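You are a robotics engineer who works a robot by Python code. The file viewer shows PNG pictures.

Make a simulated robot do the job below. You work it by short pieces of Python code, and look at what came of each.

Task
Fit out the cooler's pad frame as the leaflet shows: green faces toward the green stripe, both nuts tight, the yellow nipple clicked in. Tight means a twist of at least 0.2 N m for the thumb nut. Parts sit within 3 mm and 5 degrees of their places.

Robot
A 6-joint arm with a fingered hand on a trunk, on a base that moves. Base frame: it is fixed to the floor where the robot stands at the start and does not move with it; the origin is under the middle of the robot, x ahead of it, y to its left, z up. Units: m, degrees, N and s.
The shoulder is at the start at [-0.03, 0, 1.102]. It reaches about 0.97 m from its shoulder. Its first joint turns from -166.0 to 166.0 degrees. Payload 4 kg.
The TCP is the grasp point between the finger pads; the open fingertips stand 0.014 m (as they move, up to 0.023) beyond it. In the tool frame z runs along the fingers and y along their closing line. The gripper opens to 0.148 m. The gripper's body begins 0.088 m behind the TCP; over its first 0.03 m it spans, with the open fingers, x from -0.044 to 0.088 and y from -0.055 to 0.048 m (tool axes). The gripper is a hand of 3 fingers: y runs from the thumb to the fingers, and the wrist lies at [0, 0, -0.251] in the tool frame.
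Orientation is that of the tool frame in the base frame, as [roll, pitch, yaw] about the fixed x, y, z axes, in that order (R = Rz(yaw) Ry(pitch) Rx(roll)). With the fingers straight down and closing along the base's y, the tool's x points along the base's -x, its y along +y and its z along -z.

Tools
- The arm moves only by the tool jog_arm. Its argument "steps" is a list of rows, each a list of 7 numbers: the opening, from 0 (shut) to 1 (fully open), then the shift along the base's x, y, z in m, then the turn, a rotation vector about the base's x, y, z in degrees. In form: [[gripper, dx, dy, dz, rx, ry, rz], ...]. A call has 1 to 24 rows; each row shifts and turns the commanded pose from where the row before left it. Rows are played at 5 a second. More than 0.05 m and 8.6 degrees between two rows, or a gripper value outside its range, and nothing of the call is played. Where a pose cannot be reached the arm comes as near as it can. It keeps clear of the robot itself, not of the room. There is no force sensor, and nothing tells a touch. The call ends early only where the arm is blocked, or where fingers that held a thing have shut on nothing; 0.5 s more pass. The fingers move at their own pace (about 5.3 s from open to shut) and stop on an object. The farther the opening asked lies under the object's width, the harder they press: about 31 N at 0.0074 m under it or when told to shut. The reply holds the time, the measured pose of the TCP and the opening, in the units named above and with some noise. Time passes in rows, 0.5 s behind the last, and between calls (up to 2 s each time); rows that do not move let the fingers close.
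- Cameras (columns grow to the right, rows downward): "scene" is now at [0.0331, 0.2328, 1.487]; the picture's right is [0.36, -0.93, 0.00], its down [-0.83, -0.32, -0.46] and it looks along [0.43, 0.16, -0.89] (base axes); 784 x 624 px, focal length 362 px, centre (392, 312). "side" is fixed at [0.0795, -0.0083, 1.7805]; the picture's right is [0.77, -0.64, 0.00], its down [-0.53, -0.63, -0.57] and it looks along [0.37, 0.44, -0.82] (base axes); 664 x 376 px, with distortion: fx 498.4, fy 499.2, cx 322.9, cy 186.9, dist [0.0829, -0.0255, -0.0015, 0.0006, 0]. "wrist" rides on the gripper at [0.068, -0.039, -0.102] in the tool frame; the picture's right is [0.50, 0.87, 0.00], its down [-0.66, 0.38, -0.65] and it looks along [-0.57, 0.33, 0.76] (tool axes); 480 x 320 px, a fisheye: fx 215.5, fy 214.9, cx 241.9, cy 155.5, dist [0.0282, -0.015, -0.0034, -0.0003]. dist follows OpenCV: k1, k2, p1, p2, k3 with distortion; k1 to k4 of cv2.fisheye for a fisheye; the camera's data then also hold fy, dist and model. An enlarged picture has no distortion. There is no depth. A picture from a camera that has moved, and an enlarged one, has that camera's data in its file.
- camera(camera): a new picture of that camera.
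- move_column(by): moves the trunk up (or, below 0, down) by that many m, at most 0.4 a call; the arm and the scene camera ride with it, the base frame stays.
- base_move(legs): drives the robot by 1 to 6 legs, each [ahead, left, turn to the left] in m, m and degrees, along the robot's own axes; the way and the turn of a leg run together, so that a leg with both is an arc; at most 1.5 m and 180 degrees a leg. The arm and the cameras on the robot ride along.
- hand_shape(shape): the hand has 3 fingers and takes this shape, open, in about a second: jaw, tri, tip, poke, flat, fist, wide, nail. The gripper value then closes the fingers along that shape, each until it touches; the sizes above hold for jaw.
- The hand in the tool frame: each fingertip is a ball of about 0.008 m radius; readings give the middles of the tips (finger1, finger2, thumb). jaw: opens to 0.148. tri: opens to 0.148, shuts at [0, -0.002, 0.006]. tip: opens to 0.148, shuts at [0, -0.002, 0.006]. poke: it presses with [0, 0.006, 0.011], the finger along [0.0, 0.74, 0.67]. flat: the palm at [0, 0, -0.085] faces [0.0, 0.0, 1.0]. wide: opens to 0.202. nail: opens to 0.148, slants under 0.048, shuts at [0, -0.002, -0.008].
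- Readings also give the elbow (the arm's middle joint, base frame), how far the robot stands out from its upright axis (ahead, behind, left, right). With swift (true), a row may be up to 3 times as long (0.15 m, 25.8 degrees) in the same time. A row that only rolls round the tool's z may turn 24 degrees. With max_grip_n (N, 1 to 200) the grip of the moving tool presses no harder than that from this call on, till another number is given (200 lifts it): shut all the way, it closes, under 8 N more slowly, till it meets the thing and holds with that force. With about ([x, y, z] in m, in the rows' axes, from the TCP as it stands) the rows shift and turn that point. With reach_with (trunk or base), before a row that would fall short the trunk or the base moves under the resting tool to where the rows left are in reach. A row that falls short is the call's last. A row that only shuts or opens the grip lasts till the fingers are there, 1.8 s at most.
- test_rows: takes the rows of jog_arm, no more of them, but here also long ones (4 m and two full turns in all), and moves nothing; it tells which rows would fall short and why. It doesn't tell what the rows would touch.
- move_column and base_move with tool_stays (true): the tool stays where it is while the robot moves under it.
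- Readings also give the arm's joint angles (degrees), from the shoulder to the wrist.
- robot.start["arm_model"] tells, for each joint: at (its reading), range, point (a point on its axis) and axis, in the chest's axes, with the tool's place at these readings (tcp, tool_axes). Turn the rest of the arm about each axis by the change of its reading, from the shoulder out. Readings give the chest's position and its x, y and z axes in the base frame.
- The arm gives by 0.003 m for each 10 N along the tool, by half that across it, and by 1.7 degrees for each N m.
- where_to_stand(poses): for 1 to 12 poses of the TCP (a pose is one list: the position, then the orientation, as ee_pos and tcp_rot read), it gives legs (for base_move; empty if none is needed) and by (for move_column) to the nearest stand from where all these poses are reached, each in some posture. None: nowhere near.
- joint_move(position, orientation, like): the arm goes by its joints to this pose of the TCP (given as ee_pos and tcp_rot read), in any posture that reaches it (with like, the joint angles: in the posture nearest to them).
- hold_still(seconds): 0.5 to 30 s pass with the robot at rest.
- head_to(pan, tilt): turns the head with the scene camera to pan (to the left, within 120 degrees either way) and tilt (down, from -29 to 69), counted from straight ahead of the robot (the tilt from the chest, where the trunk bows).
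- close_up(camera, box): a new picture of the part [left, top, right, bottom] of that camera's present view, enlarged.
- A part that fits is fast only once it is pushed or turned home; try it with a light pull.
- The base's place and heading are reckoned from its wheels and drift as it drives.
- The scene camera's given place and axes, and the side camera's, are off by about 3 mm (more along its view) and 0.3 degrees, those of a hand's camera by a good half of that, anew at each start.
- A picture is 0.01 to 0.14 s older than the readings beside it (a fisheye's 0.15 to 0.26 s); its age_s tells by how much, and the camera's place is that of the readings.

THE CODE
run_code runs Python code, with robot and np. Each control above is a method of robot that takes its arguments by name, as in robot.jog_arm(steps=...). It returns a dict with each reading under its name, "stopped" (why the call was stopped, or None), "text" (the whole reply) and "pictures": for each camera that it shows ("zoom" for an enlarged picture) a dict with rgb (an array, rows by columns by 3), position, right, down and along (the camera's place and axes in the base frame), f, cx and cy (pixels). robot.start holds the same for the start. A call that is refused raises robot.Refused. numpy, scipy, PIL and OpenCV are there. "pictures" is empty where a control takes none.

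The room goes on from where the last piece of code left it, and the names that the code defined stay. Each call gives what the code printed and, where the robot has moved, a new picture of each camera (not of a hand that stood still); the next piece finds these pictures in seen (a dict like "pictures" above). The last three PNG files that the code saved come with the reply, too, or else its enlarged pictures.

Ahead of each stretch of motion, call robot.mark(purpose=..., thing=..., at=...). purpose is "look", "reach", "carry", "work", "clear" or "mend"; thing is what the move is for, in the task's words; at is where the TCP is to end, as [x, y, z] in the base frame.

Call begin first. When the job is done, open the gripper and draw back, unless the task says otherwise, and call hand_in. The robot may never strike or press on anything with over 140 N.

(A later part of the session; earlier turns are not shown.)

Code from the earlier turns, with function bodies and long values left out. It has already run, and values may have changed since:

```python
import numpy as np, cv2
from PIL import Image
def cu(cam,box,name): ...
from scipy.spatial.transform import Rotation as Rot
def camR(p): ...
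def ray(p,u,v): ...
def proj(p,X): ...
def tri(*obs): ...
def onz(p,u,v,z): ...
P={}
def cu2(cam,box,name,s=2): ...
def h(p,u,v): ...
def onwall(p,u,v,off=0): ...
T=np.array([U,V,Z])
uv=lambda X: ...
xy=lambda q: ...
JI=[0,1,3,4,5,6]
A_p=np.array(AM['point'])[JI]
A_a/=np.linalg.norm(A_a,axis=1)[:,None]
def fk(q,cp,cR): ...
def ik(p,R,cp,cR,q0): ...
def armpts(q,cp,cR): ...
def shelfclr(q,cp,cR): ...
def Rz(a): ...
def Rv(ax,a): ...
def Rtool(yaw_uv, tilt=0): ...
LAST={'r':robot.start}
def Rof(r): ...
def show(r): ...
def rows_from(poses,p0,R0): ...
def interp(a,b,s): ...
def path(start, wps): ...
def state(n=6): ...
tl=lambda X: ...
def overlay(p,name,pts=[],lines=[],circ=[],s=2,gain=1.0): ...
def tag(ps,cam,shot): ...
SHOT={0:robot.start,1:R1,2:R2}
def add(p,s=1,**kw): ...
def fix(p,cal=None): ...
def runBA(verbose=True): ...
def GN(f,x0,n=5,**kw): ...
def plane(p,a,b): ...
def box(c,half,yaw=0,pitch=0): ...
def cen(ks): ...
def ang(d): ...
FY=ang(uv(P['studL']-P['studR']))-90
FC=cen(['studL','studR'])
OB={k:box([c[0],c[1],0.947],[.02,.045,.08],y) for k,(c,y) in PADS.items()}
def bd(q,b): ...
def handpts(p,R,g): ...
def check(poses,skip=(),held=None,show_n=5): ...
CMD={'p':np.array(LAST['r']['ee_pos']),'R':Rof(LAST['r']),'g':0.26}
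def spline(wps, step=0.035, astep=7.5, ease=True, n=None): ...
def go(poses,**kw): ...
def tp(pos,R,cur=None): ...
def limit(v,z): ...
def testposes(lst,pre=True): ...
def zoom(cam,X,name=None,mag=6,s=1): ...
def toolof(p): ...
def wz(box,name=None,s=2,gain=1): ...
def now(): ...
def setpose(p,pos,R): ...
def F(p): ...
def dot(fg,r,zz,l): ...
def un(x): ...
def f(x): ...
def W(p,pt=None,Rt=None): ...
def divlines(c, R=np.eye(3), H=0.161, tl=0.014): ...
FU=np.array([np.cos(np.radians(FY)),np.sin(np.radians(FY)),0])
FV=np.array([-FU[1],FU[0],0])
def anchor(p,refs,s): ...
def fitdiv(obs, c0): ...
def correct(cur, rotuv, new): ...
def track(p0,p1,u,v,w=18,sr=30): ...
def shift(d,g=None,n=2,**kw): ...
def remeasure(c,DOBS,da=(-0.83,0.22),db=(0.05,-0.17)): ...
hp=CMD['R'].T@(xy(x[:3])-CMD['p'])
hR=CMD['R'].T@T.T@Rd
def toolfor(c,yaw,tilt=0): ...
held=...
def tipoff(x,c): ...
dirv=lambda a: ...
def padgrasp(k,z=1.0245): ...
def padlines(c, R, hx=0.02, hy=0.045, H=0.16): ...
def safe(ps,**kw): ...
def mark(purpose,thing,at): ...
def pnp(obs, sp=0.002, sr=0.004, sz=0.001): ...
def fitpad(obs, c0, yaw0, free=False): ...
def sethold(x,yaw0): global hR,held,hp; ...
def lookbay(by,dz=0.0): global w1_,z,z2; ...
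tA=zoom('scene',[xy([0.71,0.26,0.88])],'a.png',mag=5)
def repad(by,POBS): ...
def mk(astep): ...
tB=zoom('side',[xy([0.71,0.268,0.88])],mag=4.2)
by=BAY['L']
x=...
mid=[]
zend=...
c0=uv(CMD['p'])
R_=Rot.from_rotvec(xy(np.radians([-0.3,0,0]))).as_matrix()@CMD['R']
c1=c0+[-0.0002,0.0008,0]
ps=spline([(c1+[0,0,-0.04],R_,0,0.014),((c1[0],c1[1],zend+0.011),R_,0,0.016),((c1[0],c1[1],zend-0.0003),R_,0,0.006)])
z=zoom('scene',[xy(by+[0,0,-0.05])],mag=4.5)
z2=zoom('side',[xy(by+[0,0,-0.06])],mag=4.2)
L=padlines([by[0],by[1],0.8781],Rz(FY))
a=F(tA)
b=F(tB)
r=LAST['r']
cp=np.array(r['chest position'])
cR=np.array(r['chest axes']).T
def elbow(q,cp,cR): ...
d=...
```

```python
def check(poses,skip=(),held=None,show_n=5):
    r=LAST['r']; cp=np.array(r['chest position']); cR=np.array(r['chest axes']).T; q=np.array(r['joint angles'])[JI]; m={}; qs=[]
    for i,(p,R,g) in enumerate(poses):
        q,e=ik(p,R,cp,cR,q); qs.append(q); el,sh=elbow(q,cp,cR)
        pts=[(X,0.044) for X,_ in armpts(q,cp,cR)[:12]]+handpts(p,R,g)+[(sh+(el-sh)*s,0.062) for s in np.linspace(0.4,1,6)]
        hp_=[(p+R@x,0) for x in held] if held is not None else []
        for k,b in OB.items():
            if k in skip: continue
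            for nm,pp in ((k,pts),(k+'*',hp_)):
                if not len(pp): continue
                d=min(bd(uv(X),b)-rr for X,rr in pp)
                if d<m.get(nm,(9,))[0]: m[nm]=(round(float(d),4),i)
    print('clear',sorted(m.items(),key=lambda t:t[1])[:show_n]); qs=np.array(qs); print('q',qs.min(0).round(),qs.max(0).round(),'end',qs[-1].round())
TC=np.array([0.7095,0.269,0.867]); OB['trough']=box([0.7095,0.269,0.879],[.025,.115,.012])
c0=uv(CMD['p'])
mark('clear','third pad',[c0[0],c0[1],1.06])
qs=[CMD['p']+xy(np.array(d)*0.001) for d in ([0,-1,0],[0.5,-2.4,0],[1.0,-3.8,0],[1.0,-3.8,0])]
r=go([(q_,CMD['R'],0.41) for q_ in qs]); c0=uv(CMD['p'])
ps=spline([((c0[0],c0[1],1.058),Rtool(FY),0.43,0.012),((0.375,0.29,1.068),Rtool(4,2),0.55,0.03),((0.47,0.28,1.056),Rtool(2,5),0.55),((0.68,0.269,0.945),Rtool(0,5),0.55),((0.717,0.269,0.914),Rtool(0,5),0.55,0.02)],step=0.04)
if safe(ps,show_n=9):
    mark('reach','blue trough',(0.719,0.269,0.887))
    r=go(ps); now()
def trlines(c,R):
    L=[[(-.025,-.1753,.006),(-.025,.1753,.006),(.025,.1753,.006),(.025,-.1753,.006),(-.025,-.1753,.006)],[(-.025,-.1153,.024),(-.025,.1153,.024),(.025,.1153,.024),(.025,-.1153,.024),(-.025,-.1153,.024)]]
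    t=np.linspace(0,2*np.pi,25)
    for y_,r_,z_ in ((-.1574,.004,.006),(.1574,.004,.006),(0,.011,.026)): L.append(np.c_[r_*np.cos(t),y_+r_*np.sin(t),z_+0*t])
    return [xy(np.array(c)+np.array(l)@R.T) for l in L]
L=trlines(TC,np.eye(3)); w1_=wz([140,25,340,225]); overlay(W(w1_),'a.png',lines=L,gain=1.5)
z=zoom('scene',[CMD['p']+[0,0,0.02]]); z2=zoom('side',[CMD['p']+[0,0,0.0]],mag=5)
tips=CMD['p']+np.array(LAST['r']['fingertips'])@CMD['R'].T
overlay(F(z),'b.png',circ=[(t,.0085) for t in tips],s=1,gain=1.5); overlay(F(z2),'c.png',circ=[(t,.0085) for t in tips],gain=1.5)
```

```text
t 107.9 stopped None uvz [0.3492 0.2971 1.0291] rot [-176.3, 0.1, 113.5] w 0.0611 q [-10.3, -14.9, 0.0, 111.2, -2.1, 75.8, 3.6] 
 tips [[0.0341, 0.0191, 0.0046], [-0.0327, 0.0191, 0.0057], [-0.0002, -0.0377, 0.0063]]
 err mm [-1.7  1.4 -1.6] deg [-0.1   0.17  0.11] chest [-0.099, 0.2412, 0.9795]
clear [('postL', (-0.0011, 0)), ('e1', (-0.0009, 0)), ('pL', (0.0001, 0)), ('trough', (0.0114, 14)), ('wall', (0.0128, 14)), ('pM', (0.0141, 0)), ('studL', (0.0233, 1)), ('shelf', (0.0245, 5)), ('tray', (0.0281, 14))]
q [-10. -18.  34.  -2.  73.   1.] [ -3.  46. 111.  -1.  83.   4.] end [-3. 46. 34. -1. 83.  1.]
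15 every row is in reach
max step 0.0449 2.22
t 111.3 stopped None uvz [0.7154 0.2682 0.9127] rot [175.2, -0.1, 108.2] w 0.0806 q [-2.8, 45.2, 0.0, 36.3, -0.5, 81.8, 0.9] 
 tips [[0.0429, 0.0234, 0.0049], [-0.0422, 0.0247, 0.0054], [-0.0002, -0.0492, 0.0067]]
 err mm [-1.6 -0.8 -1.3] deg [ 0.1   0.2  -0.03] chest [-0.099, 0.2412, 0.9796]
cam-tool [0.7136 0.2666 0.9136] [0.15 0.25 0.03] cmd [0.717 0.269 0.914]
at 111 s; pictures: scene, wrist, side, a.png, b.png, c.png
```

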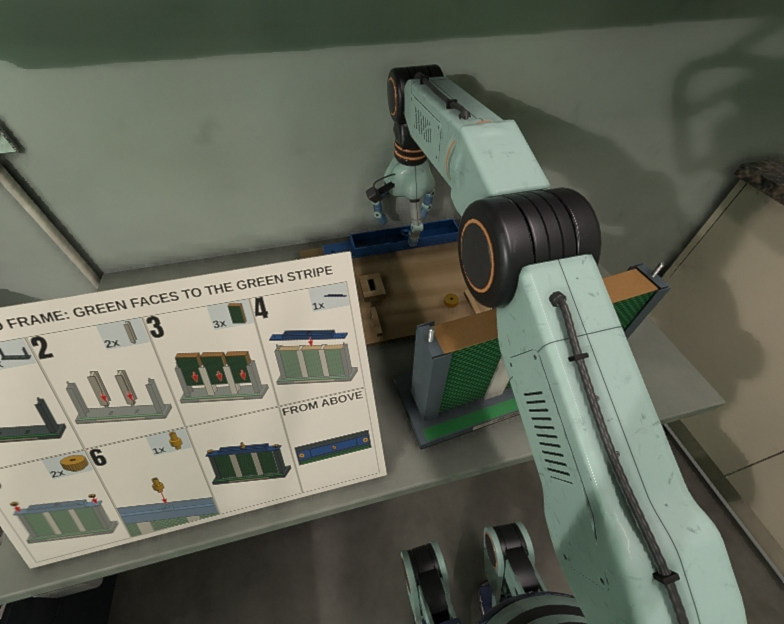

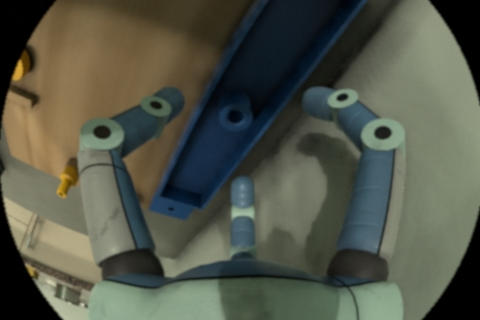

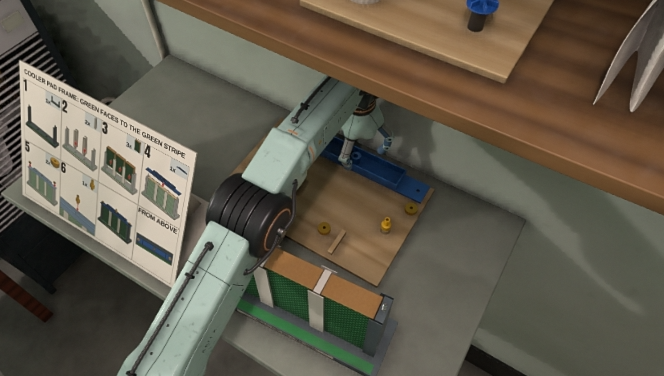

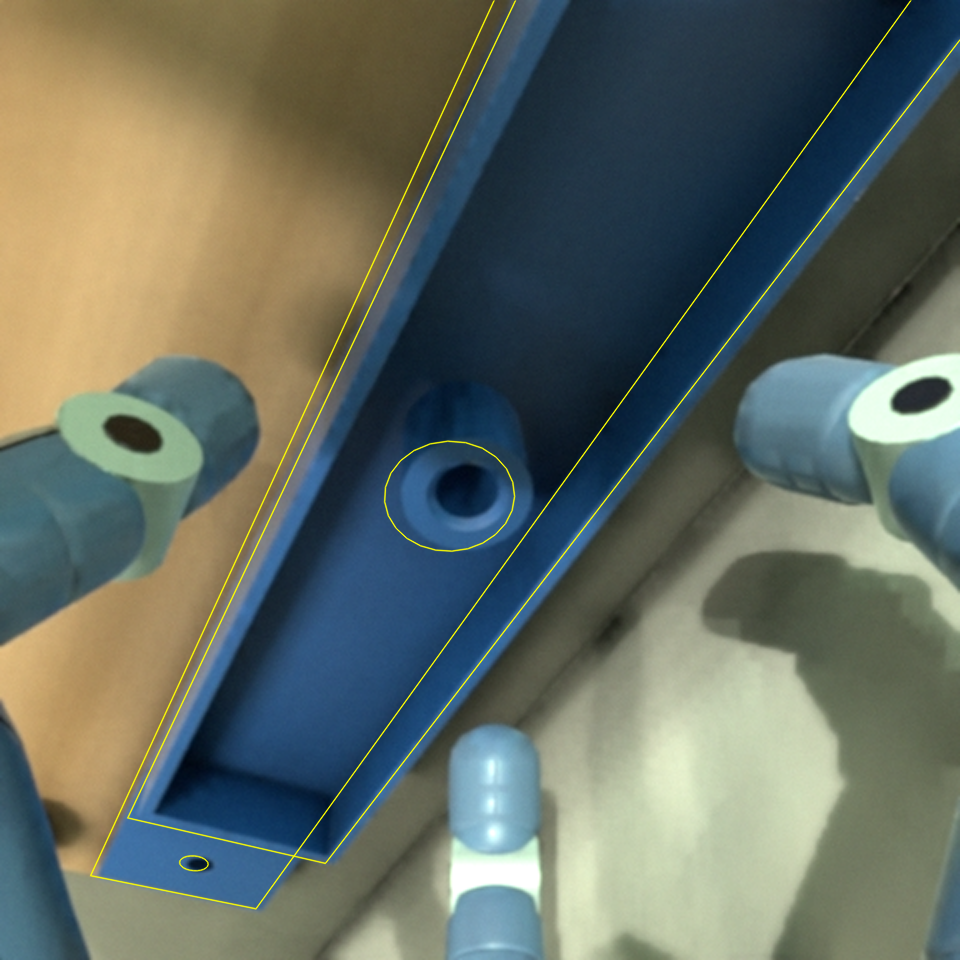

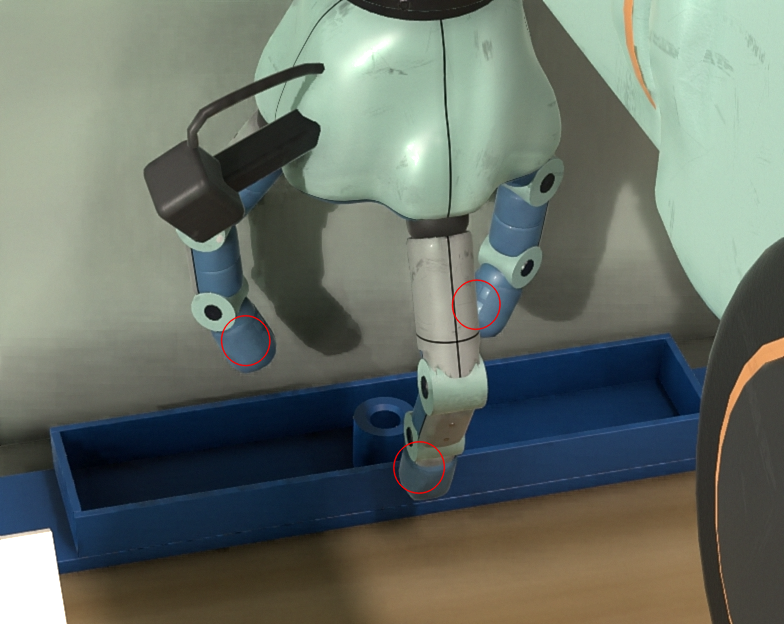

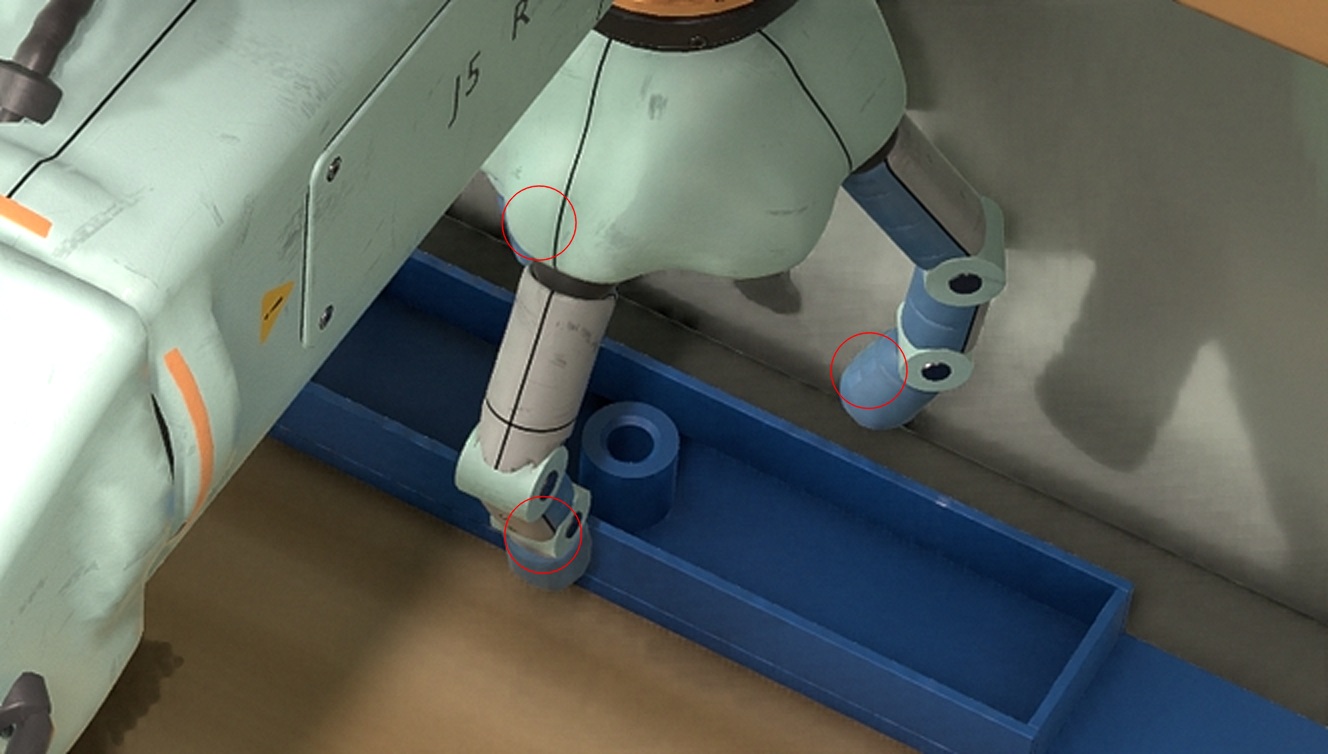

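```python
e=pnp([(w1_,2,xy(TC+[0,0,0.026]),467,494),(w1_,2,xy(TC+[0,-.1574,0.006]),199,863),(w1_,2,xy(TC+[-.025,-.1753,0.006]),97,876),(w1_,2,xy(TC+[.025,-.1753,0.006]),261,910)],sp=0.003)
g=np.array([0.7195,0.269,0.8868])-[-0.0024,-0.0018,-0.0005]; R_=Rtool(0,5)
ps=spline([(g+[0,0,0.014],R_,0.55),(g,R_,0.54)],step=0.009)+[(xy(g),R_,0.0)]*2
r=go(ps,max_grip_n=14)
if r['grip_width']>0.045 and not r['stopped']:
    mark('carry','blue trough',(0.362,0.192,1.058))
    r=go(spline([(g+[-0.004,0,0.024],R_,0)],step=0.008))
w1_=wz([140,25,340,225]); overlay(w1_,'a.png',gain=1.5)
z=zoom('scene',[CMD['p']+[0,0,0.0]],mag=5); z2=zoom('side',[CMD['p']+[0,-0.04,-0.01]],mag=4.2)
overlay(F(z),'b.png',s=1.5,gain=1.5); overlay(F(z2),'c.png',gain=1.5)
```

```text
pnp rms 0.5 off mm [-1.72 -2.46 -0.63] deg [ 0.14 -0.    0.15]
t 117.2 stopped None uvz [0.7187 0.2708 0.8896] rot [175.3, -0.2, 108.4] w 0.0526 q [-2.9, 47.3, 0.0, 36.3, -0.5, 80.0, 0.9] 
 tips [[-0.0031, 0.0099, 0.0036], [-0.0164, 0.0086, 0.0007], [-0.001, -0.051, 0.0058]]
 err mm [-3.2 -0.   2.3] deg [0.2  0.3  0.18] chest [-0.0993, 0.2411, 0.9795]
t 118.7 stopped None uvz [0.7173 0.2715 0.9114] rot [175.1, -0.2, 108.3] w 0.0519 q [-3.0, 46.0, 0.0, 35.1, -0.5, 82.1, 1.1] 
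 tips [[-0.0042, 0.0107, 0.0032], [-0.0161, 0.0091, 0.0008], [-0.001, -0.051, 0.0058]]
 err mm [-0.6  0.7  0.1] deg [0.2  0.1  0.07] chest [-0.0989, 0.2413, 0.9795]
at 119 s; pictures: scene, wrist, side, a.png, b.png, c.png
```

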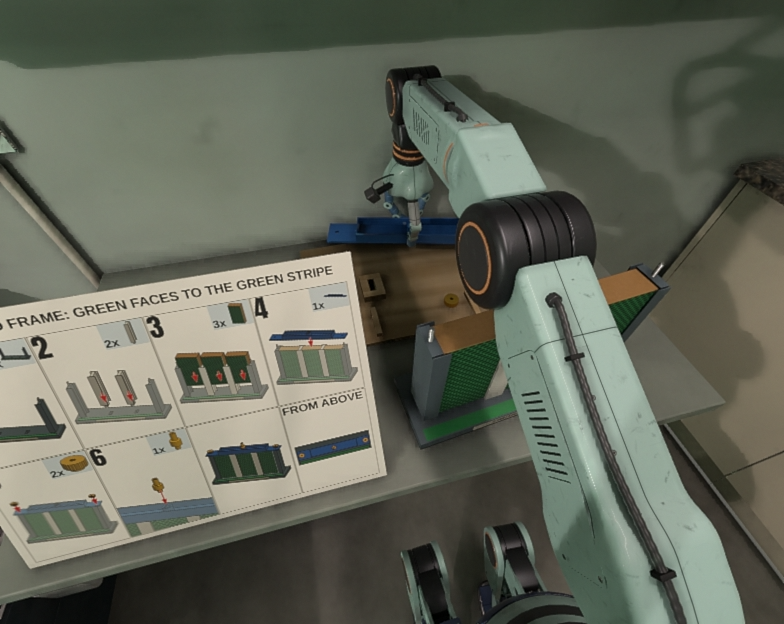

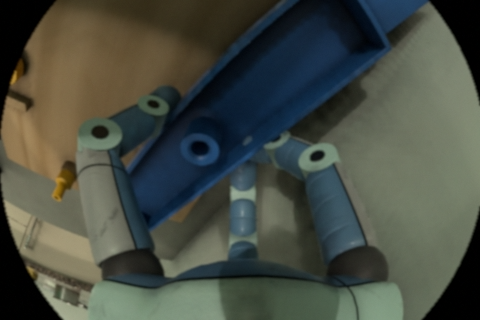

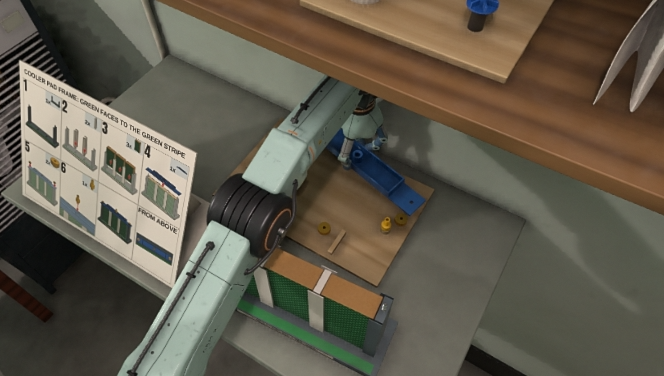

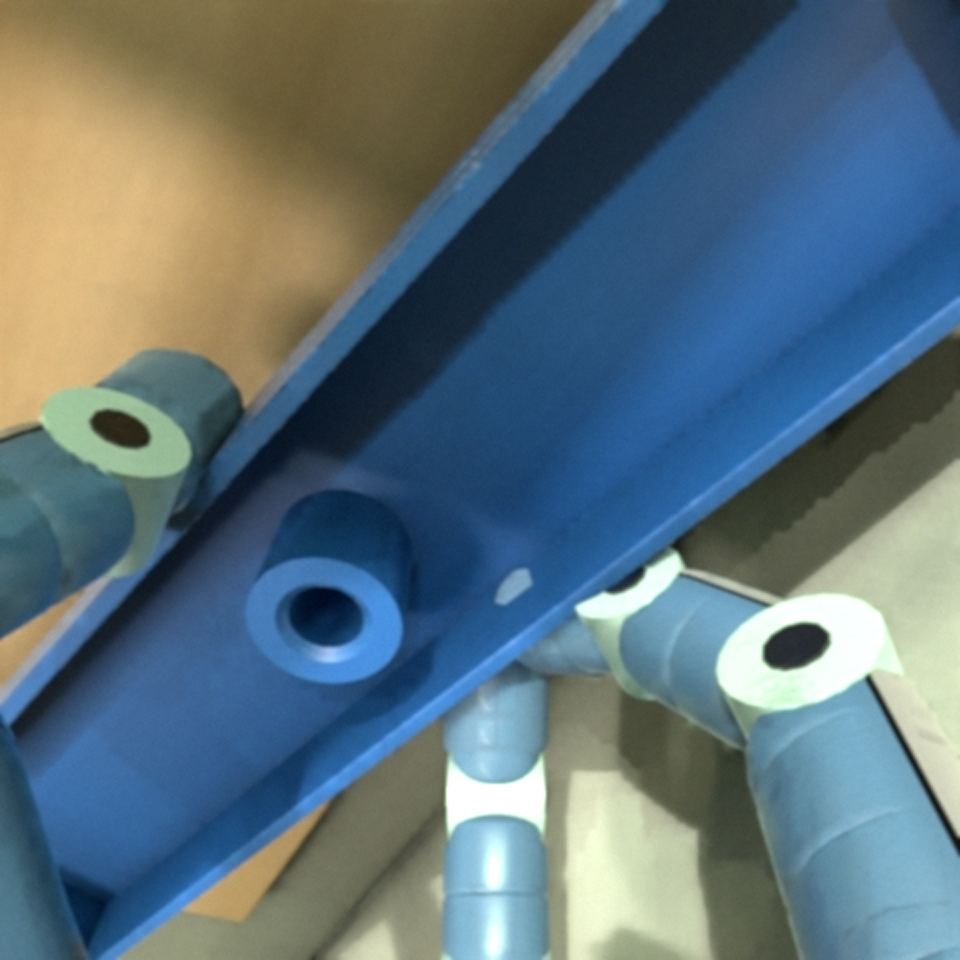

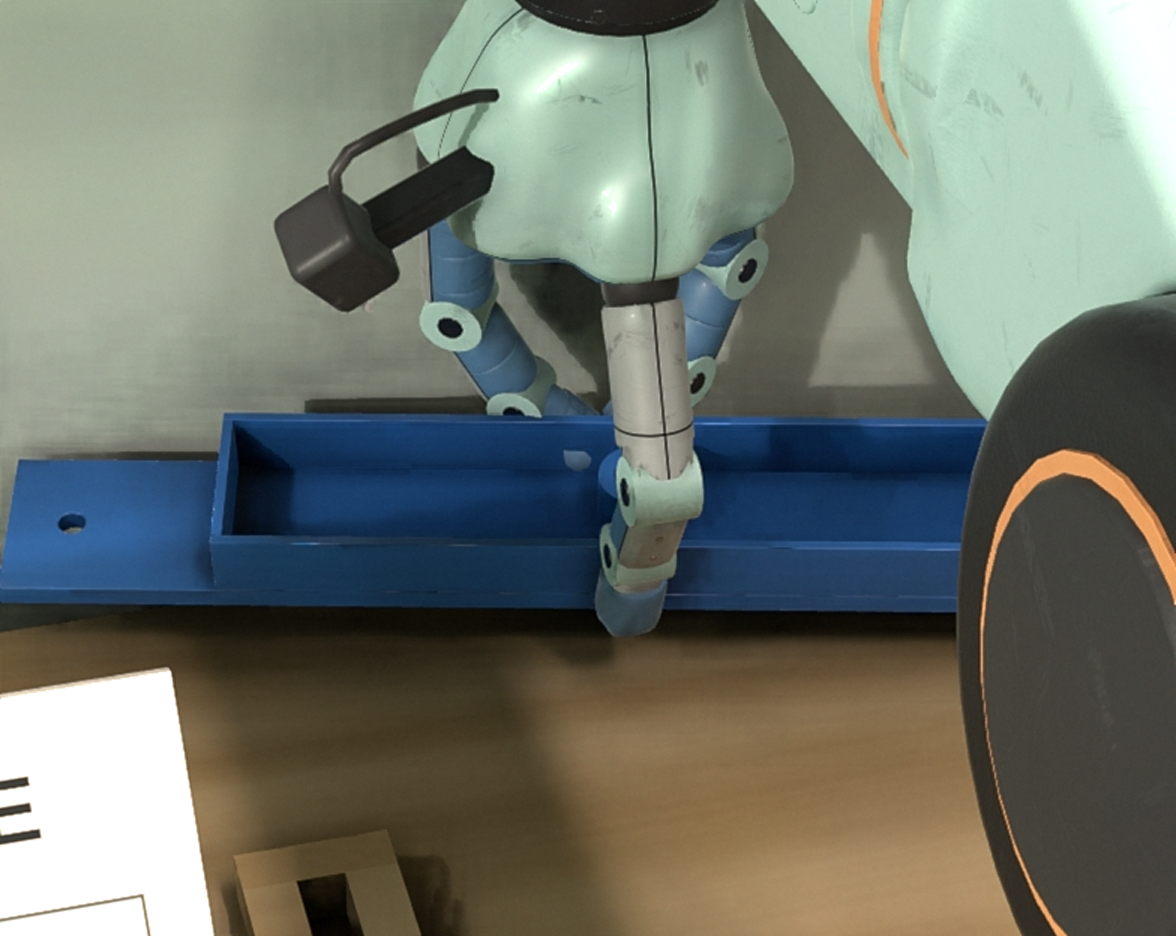

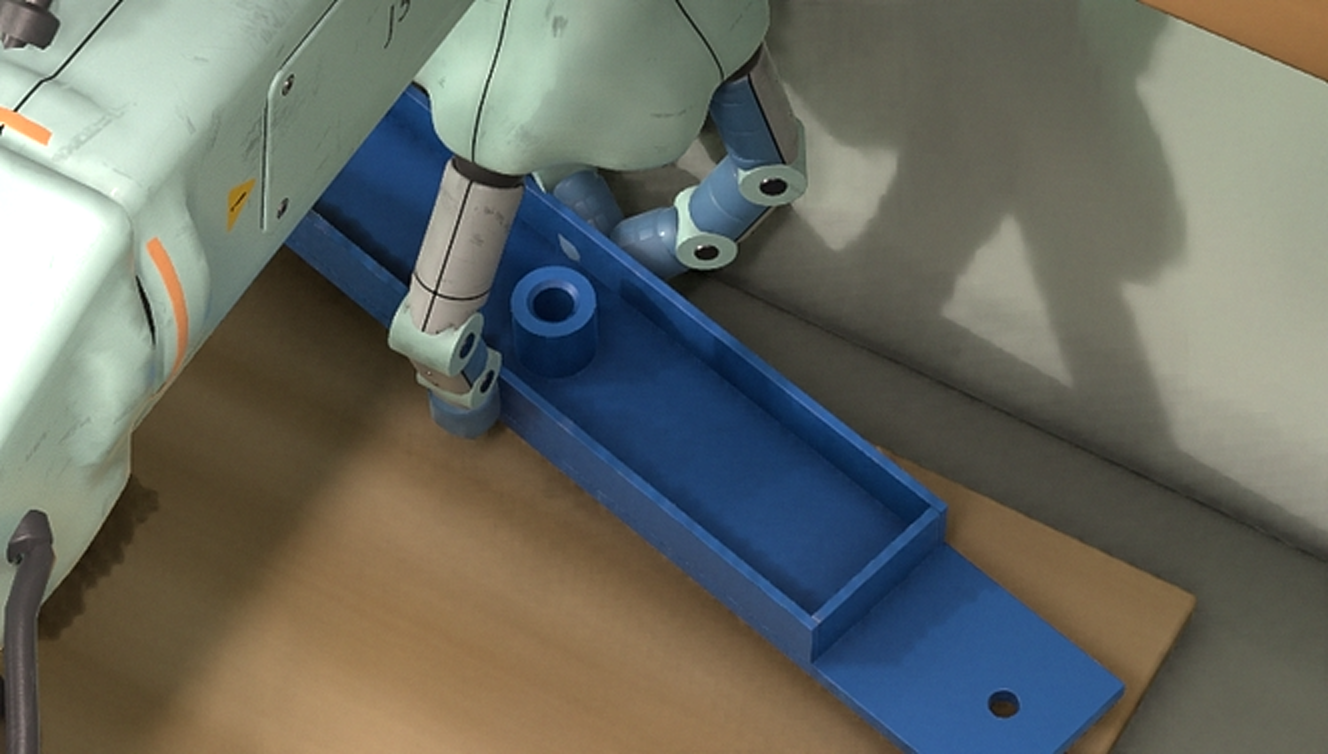

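```python
def fitobj(obs,c0,yaw0,prior=None):
    def f(x):
        R=Rot.from_rotvec(x[3:6]).as_matrix()@Rz(yaw0)
        return np.concatenate([(proj(p,xy(x[:3]+R@np.array(m)))[0]-[u/s,v/s]) for p,s,m,u,v in obs]+[x[3:6]/0.2])
    s=GN(f,np.r_[c0,0,0,0],n=6); print('rms',np.sqrt(np.mean(s.fun**2)).round(2),'off mm',((s.x[:3]-c0)*1000).round(2),'rot',np.degrees(s.x[3:6]).round(2)); return s.x
TM=dict(hL=(0,.1574,.006),hR=(0,-.1574,.006),boss=(0,0,.026),bbl=(.025,.1153,.024),bfl=(-.025,.1153,.024),bbr=(.025,-.1153,.024),bfr=(-.025,-.1153,.024),ebl=(.025,.1753,.006),efl=(-.025,.1753,.006),ebr=(.025,-.1753,.006),efr=(-.025,-.1753,.006))
a=F(z); b=F(z2)
x=fitobj([(a,1.5,TM['hL'],71.5,522),(a,1.5,TM['ebl'],18,461),(a,1.5,TM['bbl'],223,413),(a,1.5,TM['bfl'],210,544),(b,2,TM['boss'],553,301),(b,2,TM['bbr'],948,509),(b,2,TM['bfr'],813,629),(b,2,TM['hR'],1003.5,704),(b,2,TM['ebr'],1126,687)],TC,0)
print(uv(CMD['p']))
wT=w1_
n1_=zoom('side',[xy([0.61,0.12,0.885])],'a.png',s=2); n2_=wz([20,140,120,240],'b.png',gain=1.3)
```

```text
rms 0.65 off mm [-10.76 -10.76  25.85] rot [ -0.71  -6.47 -15.11]
[0.7179 0.2708 0.9113]
at 119 s; pictures: a.png, b.png
```

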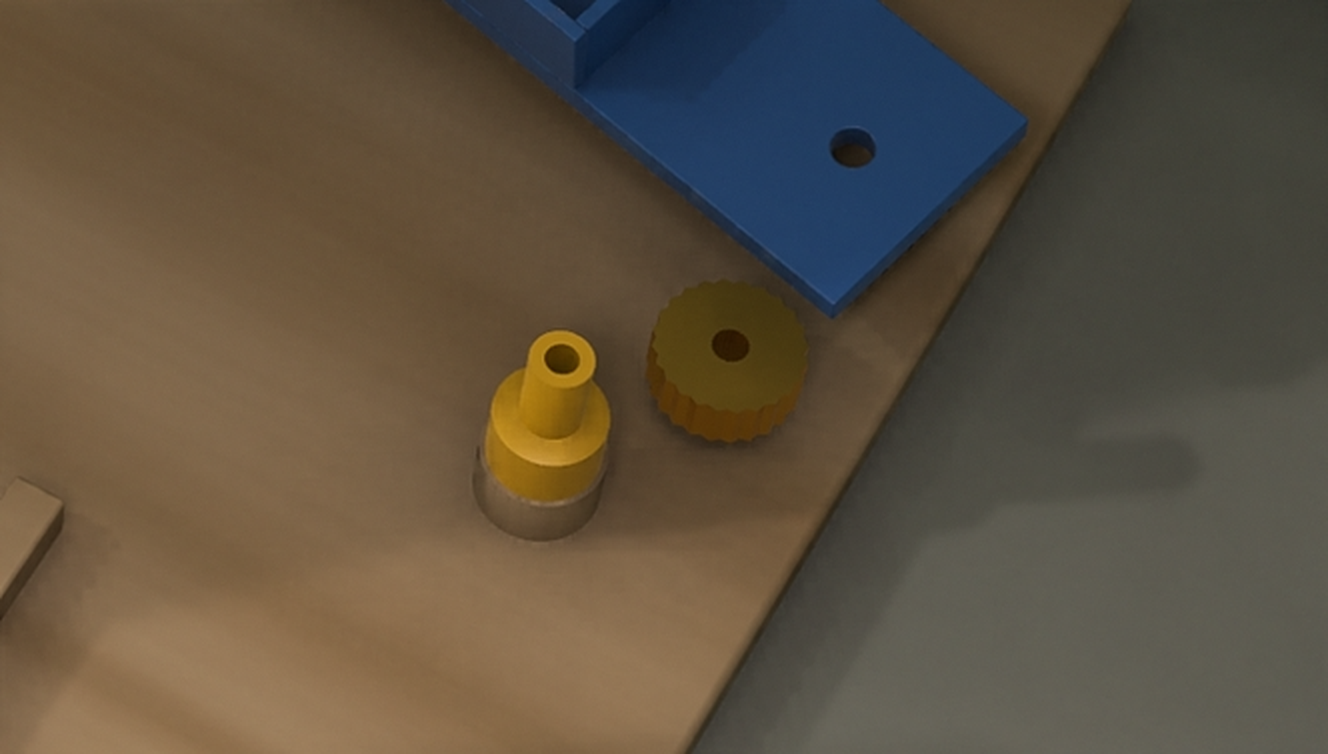

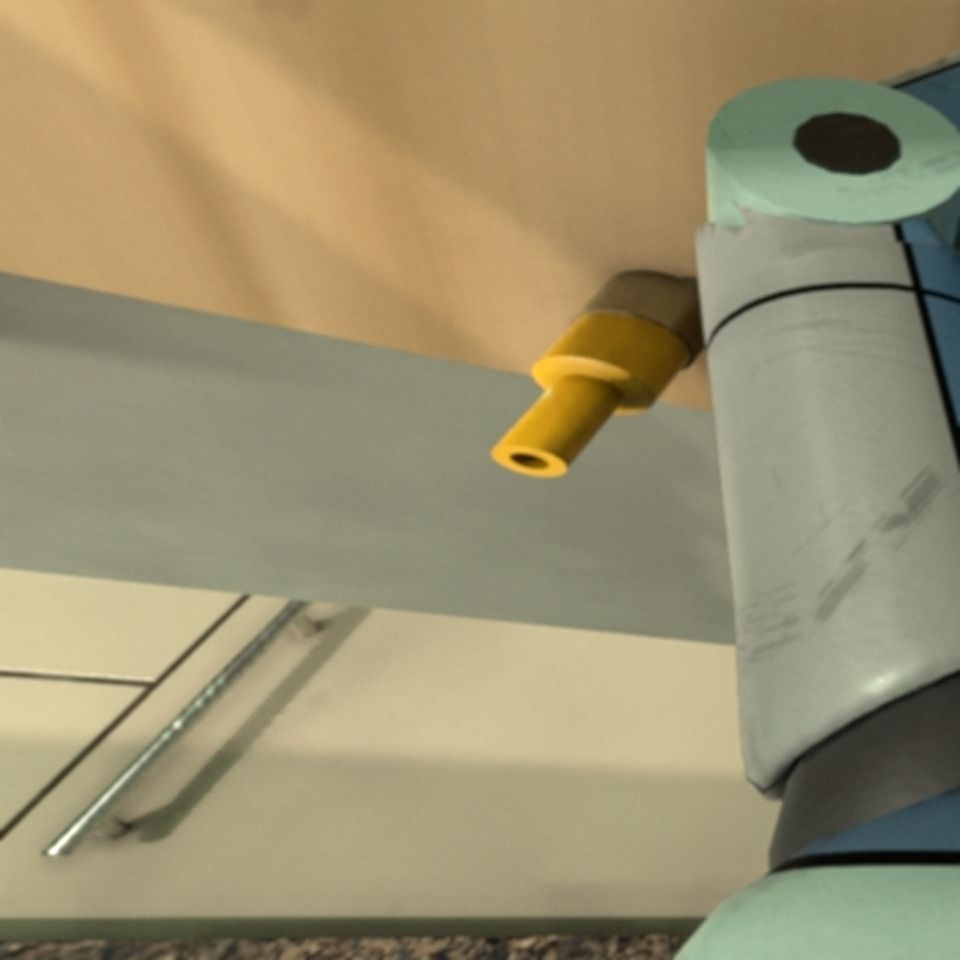

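```python
def sethold2(x,yaw0,off=np.zeros(3)):
    global hp,hR,held
    hp=CMD['R'].T@(xy(x[:3]-off)-CMD['p']); hR=CMD['R'].T@T.T@Rot.from_rotvec(x[3:6]).as_matrix()@Rz(yaw0)
    held=[hp+hR@np.array([sx*0.025,sy*0.1753,0]) for sx in(-1,0,1) for sy in np.linspace(-1,1,21)]
sethold2(x,0,np.array([-0.0015,-0.0015,-0.0005]))
N2=uv(onz(F(n1_),730.5/2,345.5/2,0.8827)); print('nut2',N2,'nip',uv(onz(F(n1_),562/2,359/2,0.9102))); OB['nut2']=box([N2[0],N2[1],0.875],[.014,.014,.008]); del OB['trough']
ps=spline([(*toolfor((0.694,0.259,0.902),-11,5),0,0.008),(*toolfor((0.678,0.258,0.93),-2,4),0,0.014)],astep=3.5)
if safe(ps,held=held): r=go(ps)
w1_=wz([140,25,340,225],'a.png',gain=1.5)
print([np.array(track(wT,w1_,u/2,v/2,w=25,sr=40))*2 for u,v in ((324,620),(640,30),(80,900))])
```

```text
nut2 [0.62   0.1092 0.8827] nip [0.586  0.1276 0.9102]
clear [('wall*', (0.0045, 0)), ('nut2*', (0.0092, 0)), ('wall', (0.0141, 0)), ('e1', (0.0165, 0)), ('pL', (0.0193, 0))]
q [ -3.  42.  33.  -0.  83. -12.] [-2. 46. 36.  1. 87. -1.] end [ -3.  42.  36.   1.  87. -12.]
5 every row is in reach
max step 0.0132 3.44
t 120.1 stopped None uvz [0.6911 0.2729 0.9484] rot [177.4, -0.6, 121.1] w 0.0518 q [-2.8, 41.7, 0.0, 37.2, 0.6, 86.7, -12.0] 
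 tips [[-0.0039, 0.0097, 0.0031], [-0.0161, 0.0091, 0.0008], [-0.001, -0.051, 0.0058]]
 err mm [-2.3  0.2  1.1] deg [-0.04 -0.01 -0.24] chest [-0.099, 0.2412, 0.9795]
[array([323.6329, 618.0754,   1.8583]), array([640.5119,  28.8676,   1.9615]), array([ 83.5821, 891.6806,   1.7873])]
at 120 s; pictures: scene, wrist, side, a.png
```

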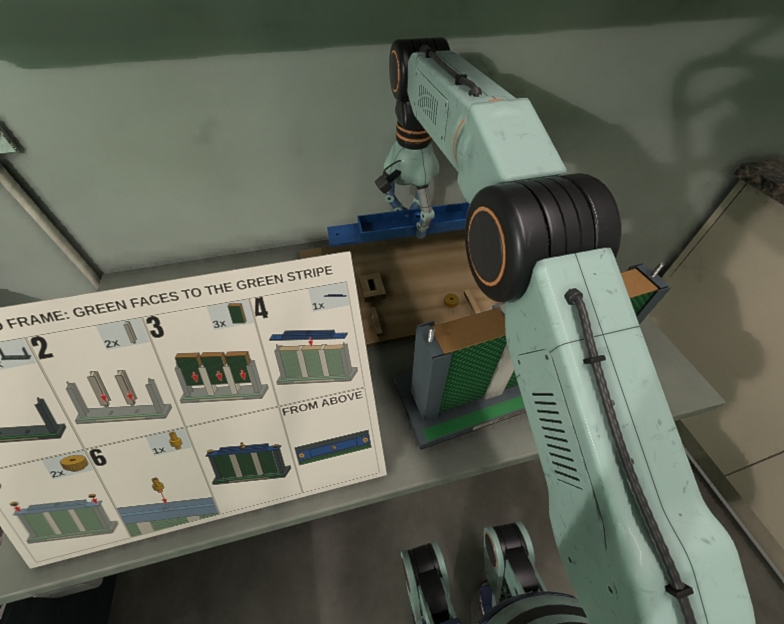

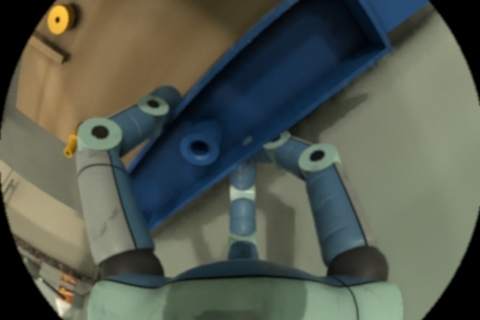

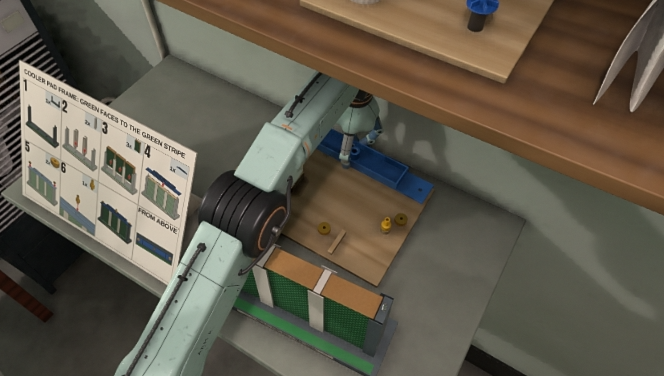

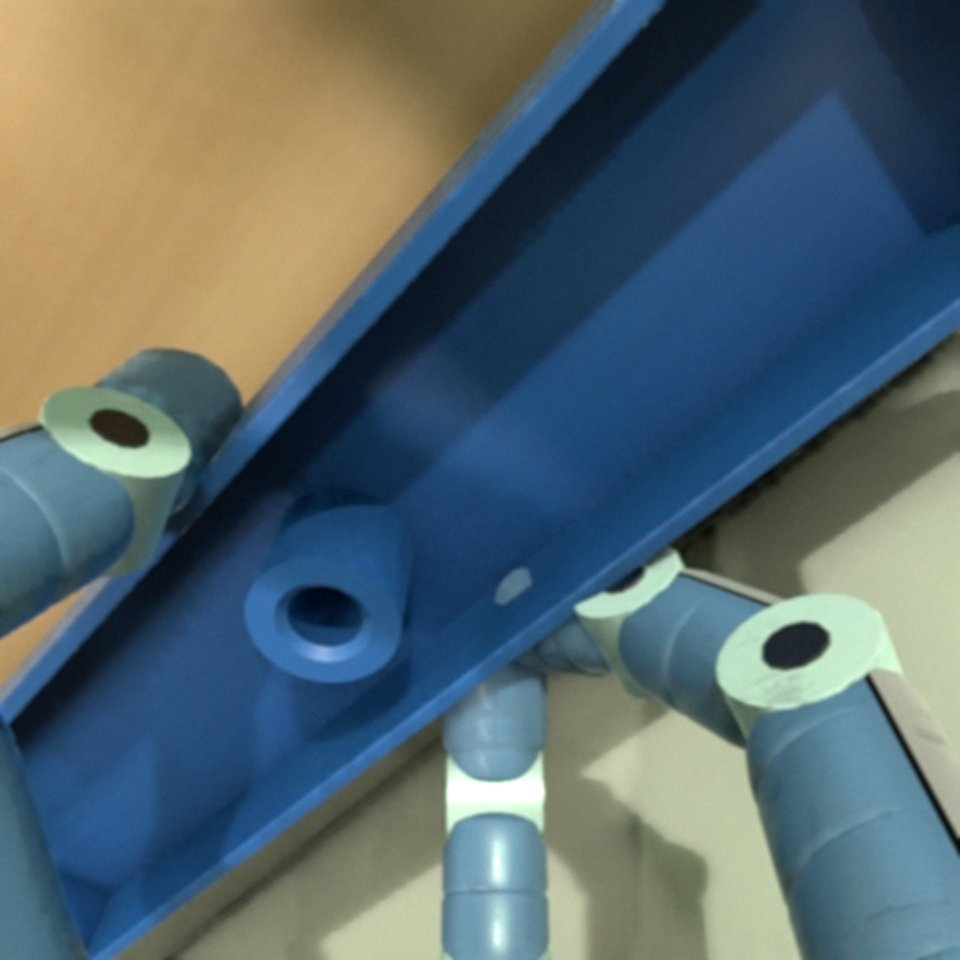

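```python
FT=np.array([FC[0],FC[1],1.0616])
ps=spline([(*toolfor((0.56,0.215,0.98),2,4),0),(*toolfor((0.45,0.197,1.035),FY,9),0,0.028),(*toolfor((0.418,0.194,1.068),FY,12),0,0.022),(*toolfor((0.385,0.192,1.08),FY,7),0,0.02),(*toolfor(FT+[0.003,0,0.014],FY,0.5),0,0.018),(*toolfor(FT+[0,0,0.008],FY,0),0,0.006)],step=0.03)
def lookstuds():
    global zL,zR,sL,sR
    zL=zoom('scene',[P['studL']+[0,-0.01,0.005]]); zR=zoom('scene',[P['studR']+[0,0.01,0.005]]); sL=zoom('side',[P['studL']+[0,-0.01,0.005]]); sR=zoom('side',[P['studR']+[0,0.01,0.005]])
    g_=lambda p: np.clip(p['rgb']*1.5,0,255).astype('uint8')
    Image.fromarray(np.hstack([g_(zL),g_(zR)])).save('a.png'); overlay(sL,'b.png',gain=1.5); overlay(sR,'c.png',gain=1.5)
if safe(ps,held=held,show_n=8):
    r=go(ps); lookstuds()
```

```text
clear [('studL*', (0.0076, 16)), ('studR*', (0.0076, 16)), ('shelf', (0.0246, 10)), ('postL*', (0.0286, 11)), ('e1*', (0.0298, 11)), ('postR*', (0.0301, 16)), ('e2*', (0.0301, 16)), ('pM*', (0.0316, 16))]
q [ -2. -15.  43.   1.  70. -31.] [  9.  38. 102.   4.  84. -13.] end [  9. -15. 102.   3.  84. -31.]
17 every row is in reach
max step 0.0304 3.65
t 123.9 stopped None uvz [0.3608 0.2084 1.0854] rot [-178.7, -1.6, 128.5] w 0.0518 q [9.0, -15.4, 0.0, 102.3, 2.6, 83.4, -31.2] 
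 tips [[-0.0039, 0.0097, 0.0031], [-0.0161, 0.0091, 0.0008], [-0.001, -0.051, 0.0058]]
 err mm [-3.   1.1 -0.4] deg [0.05 0.02 0.09] chest [-0.099, 0.2412, 0.9795]
at 124 s; pictures: scene, wrist, side, a.png, b.png, c.png
```

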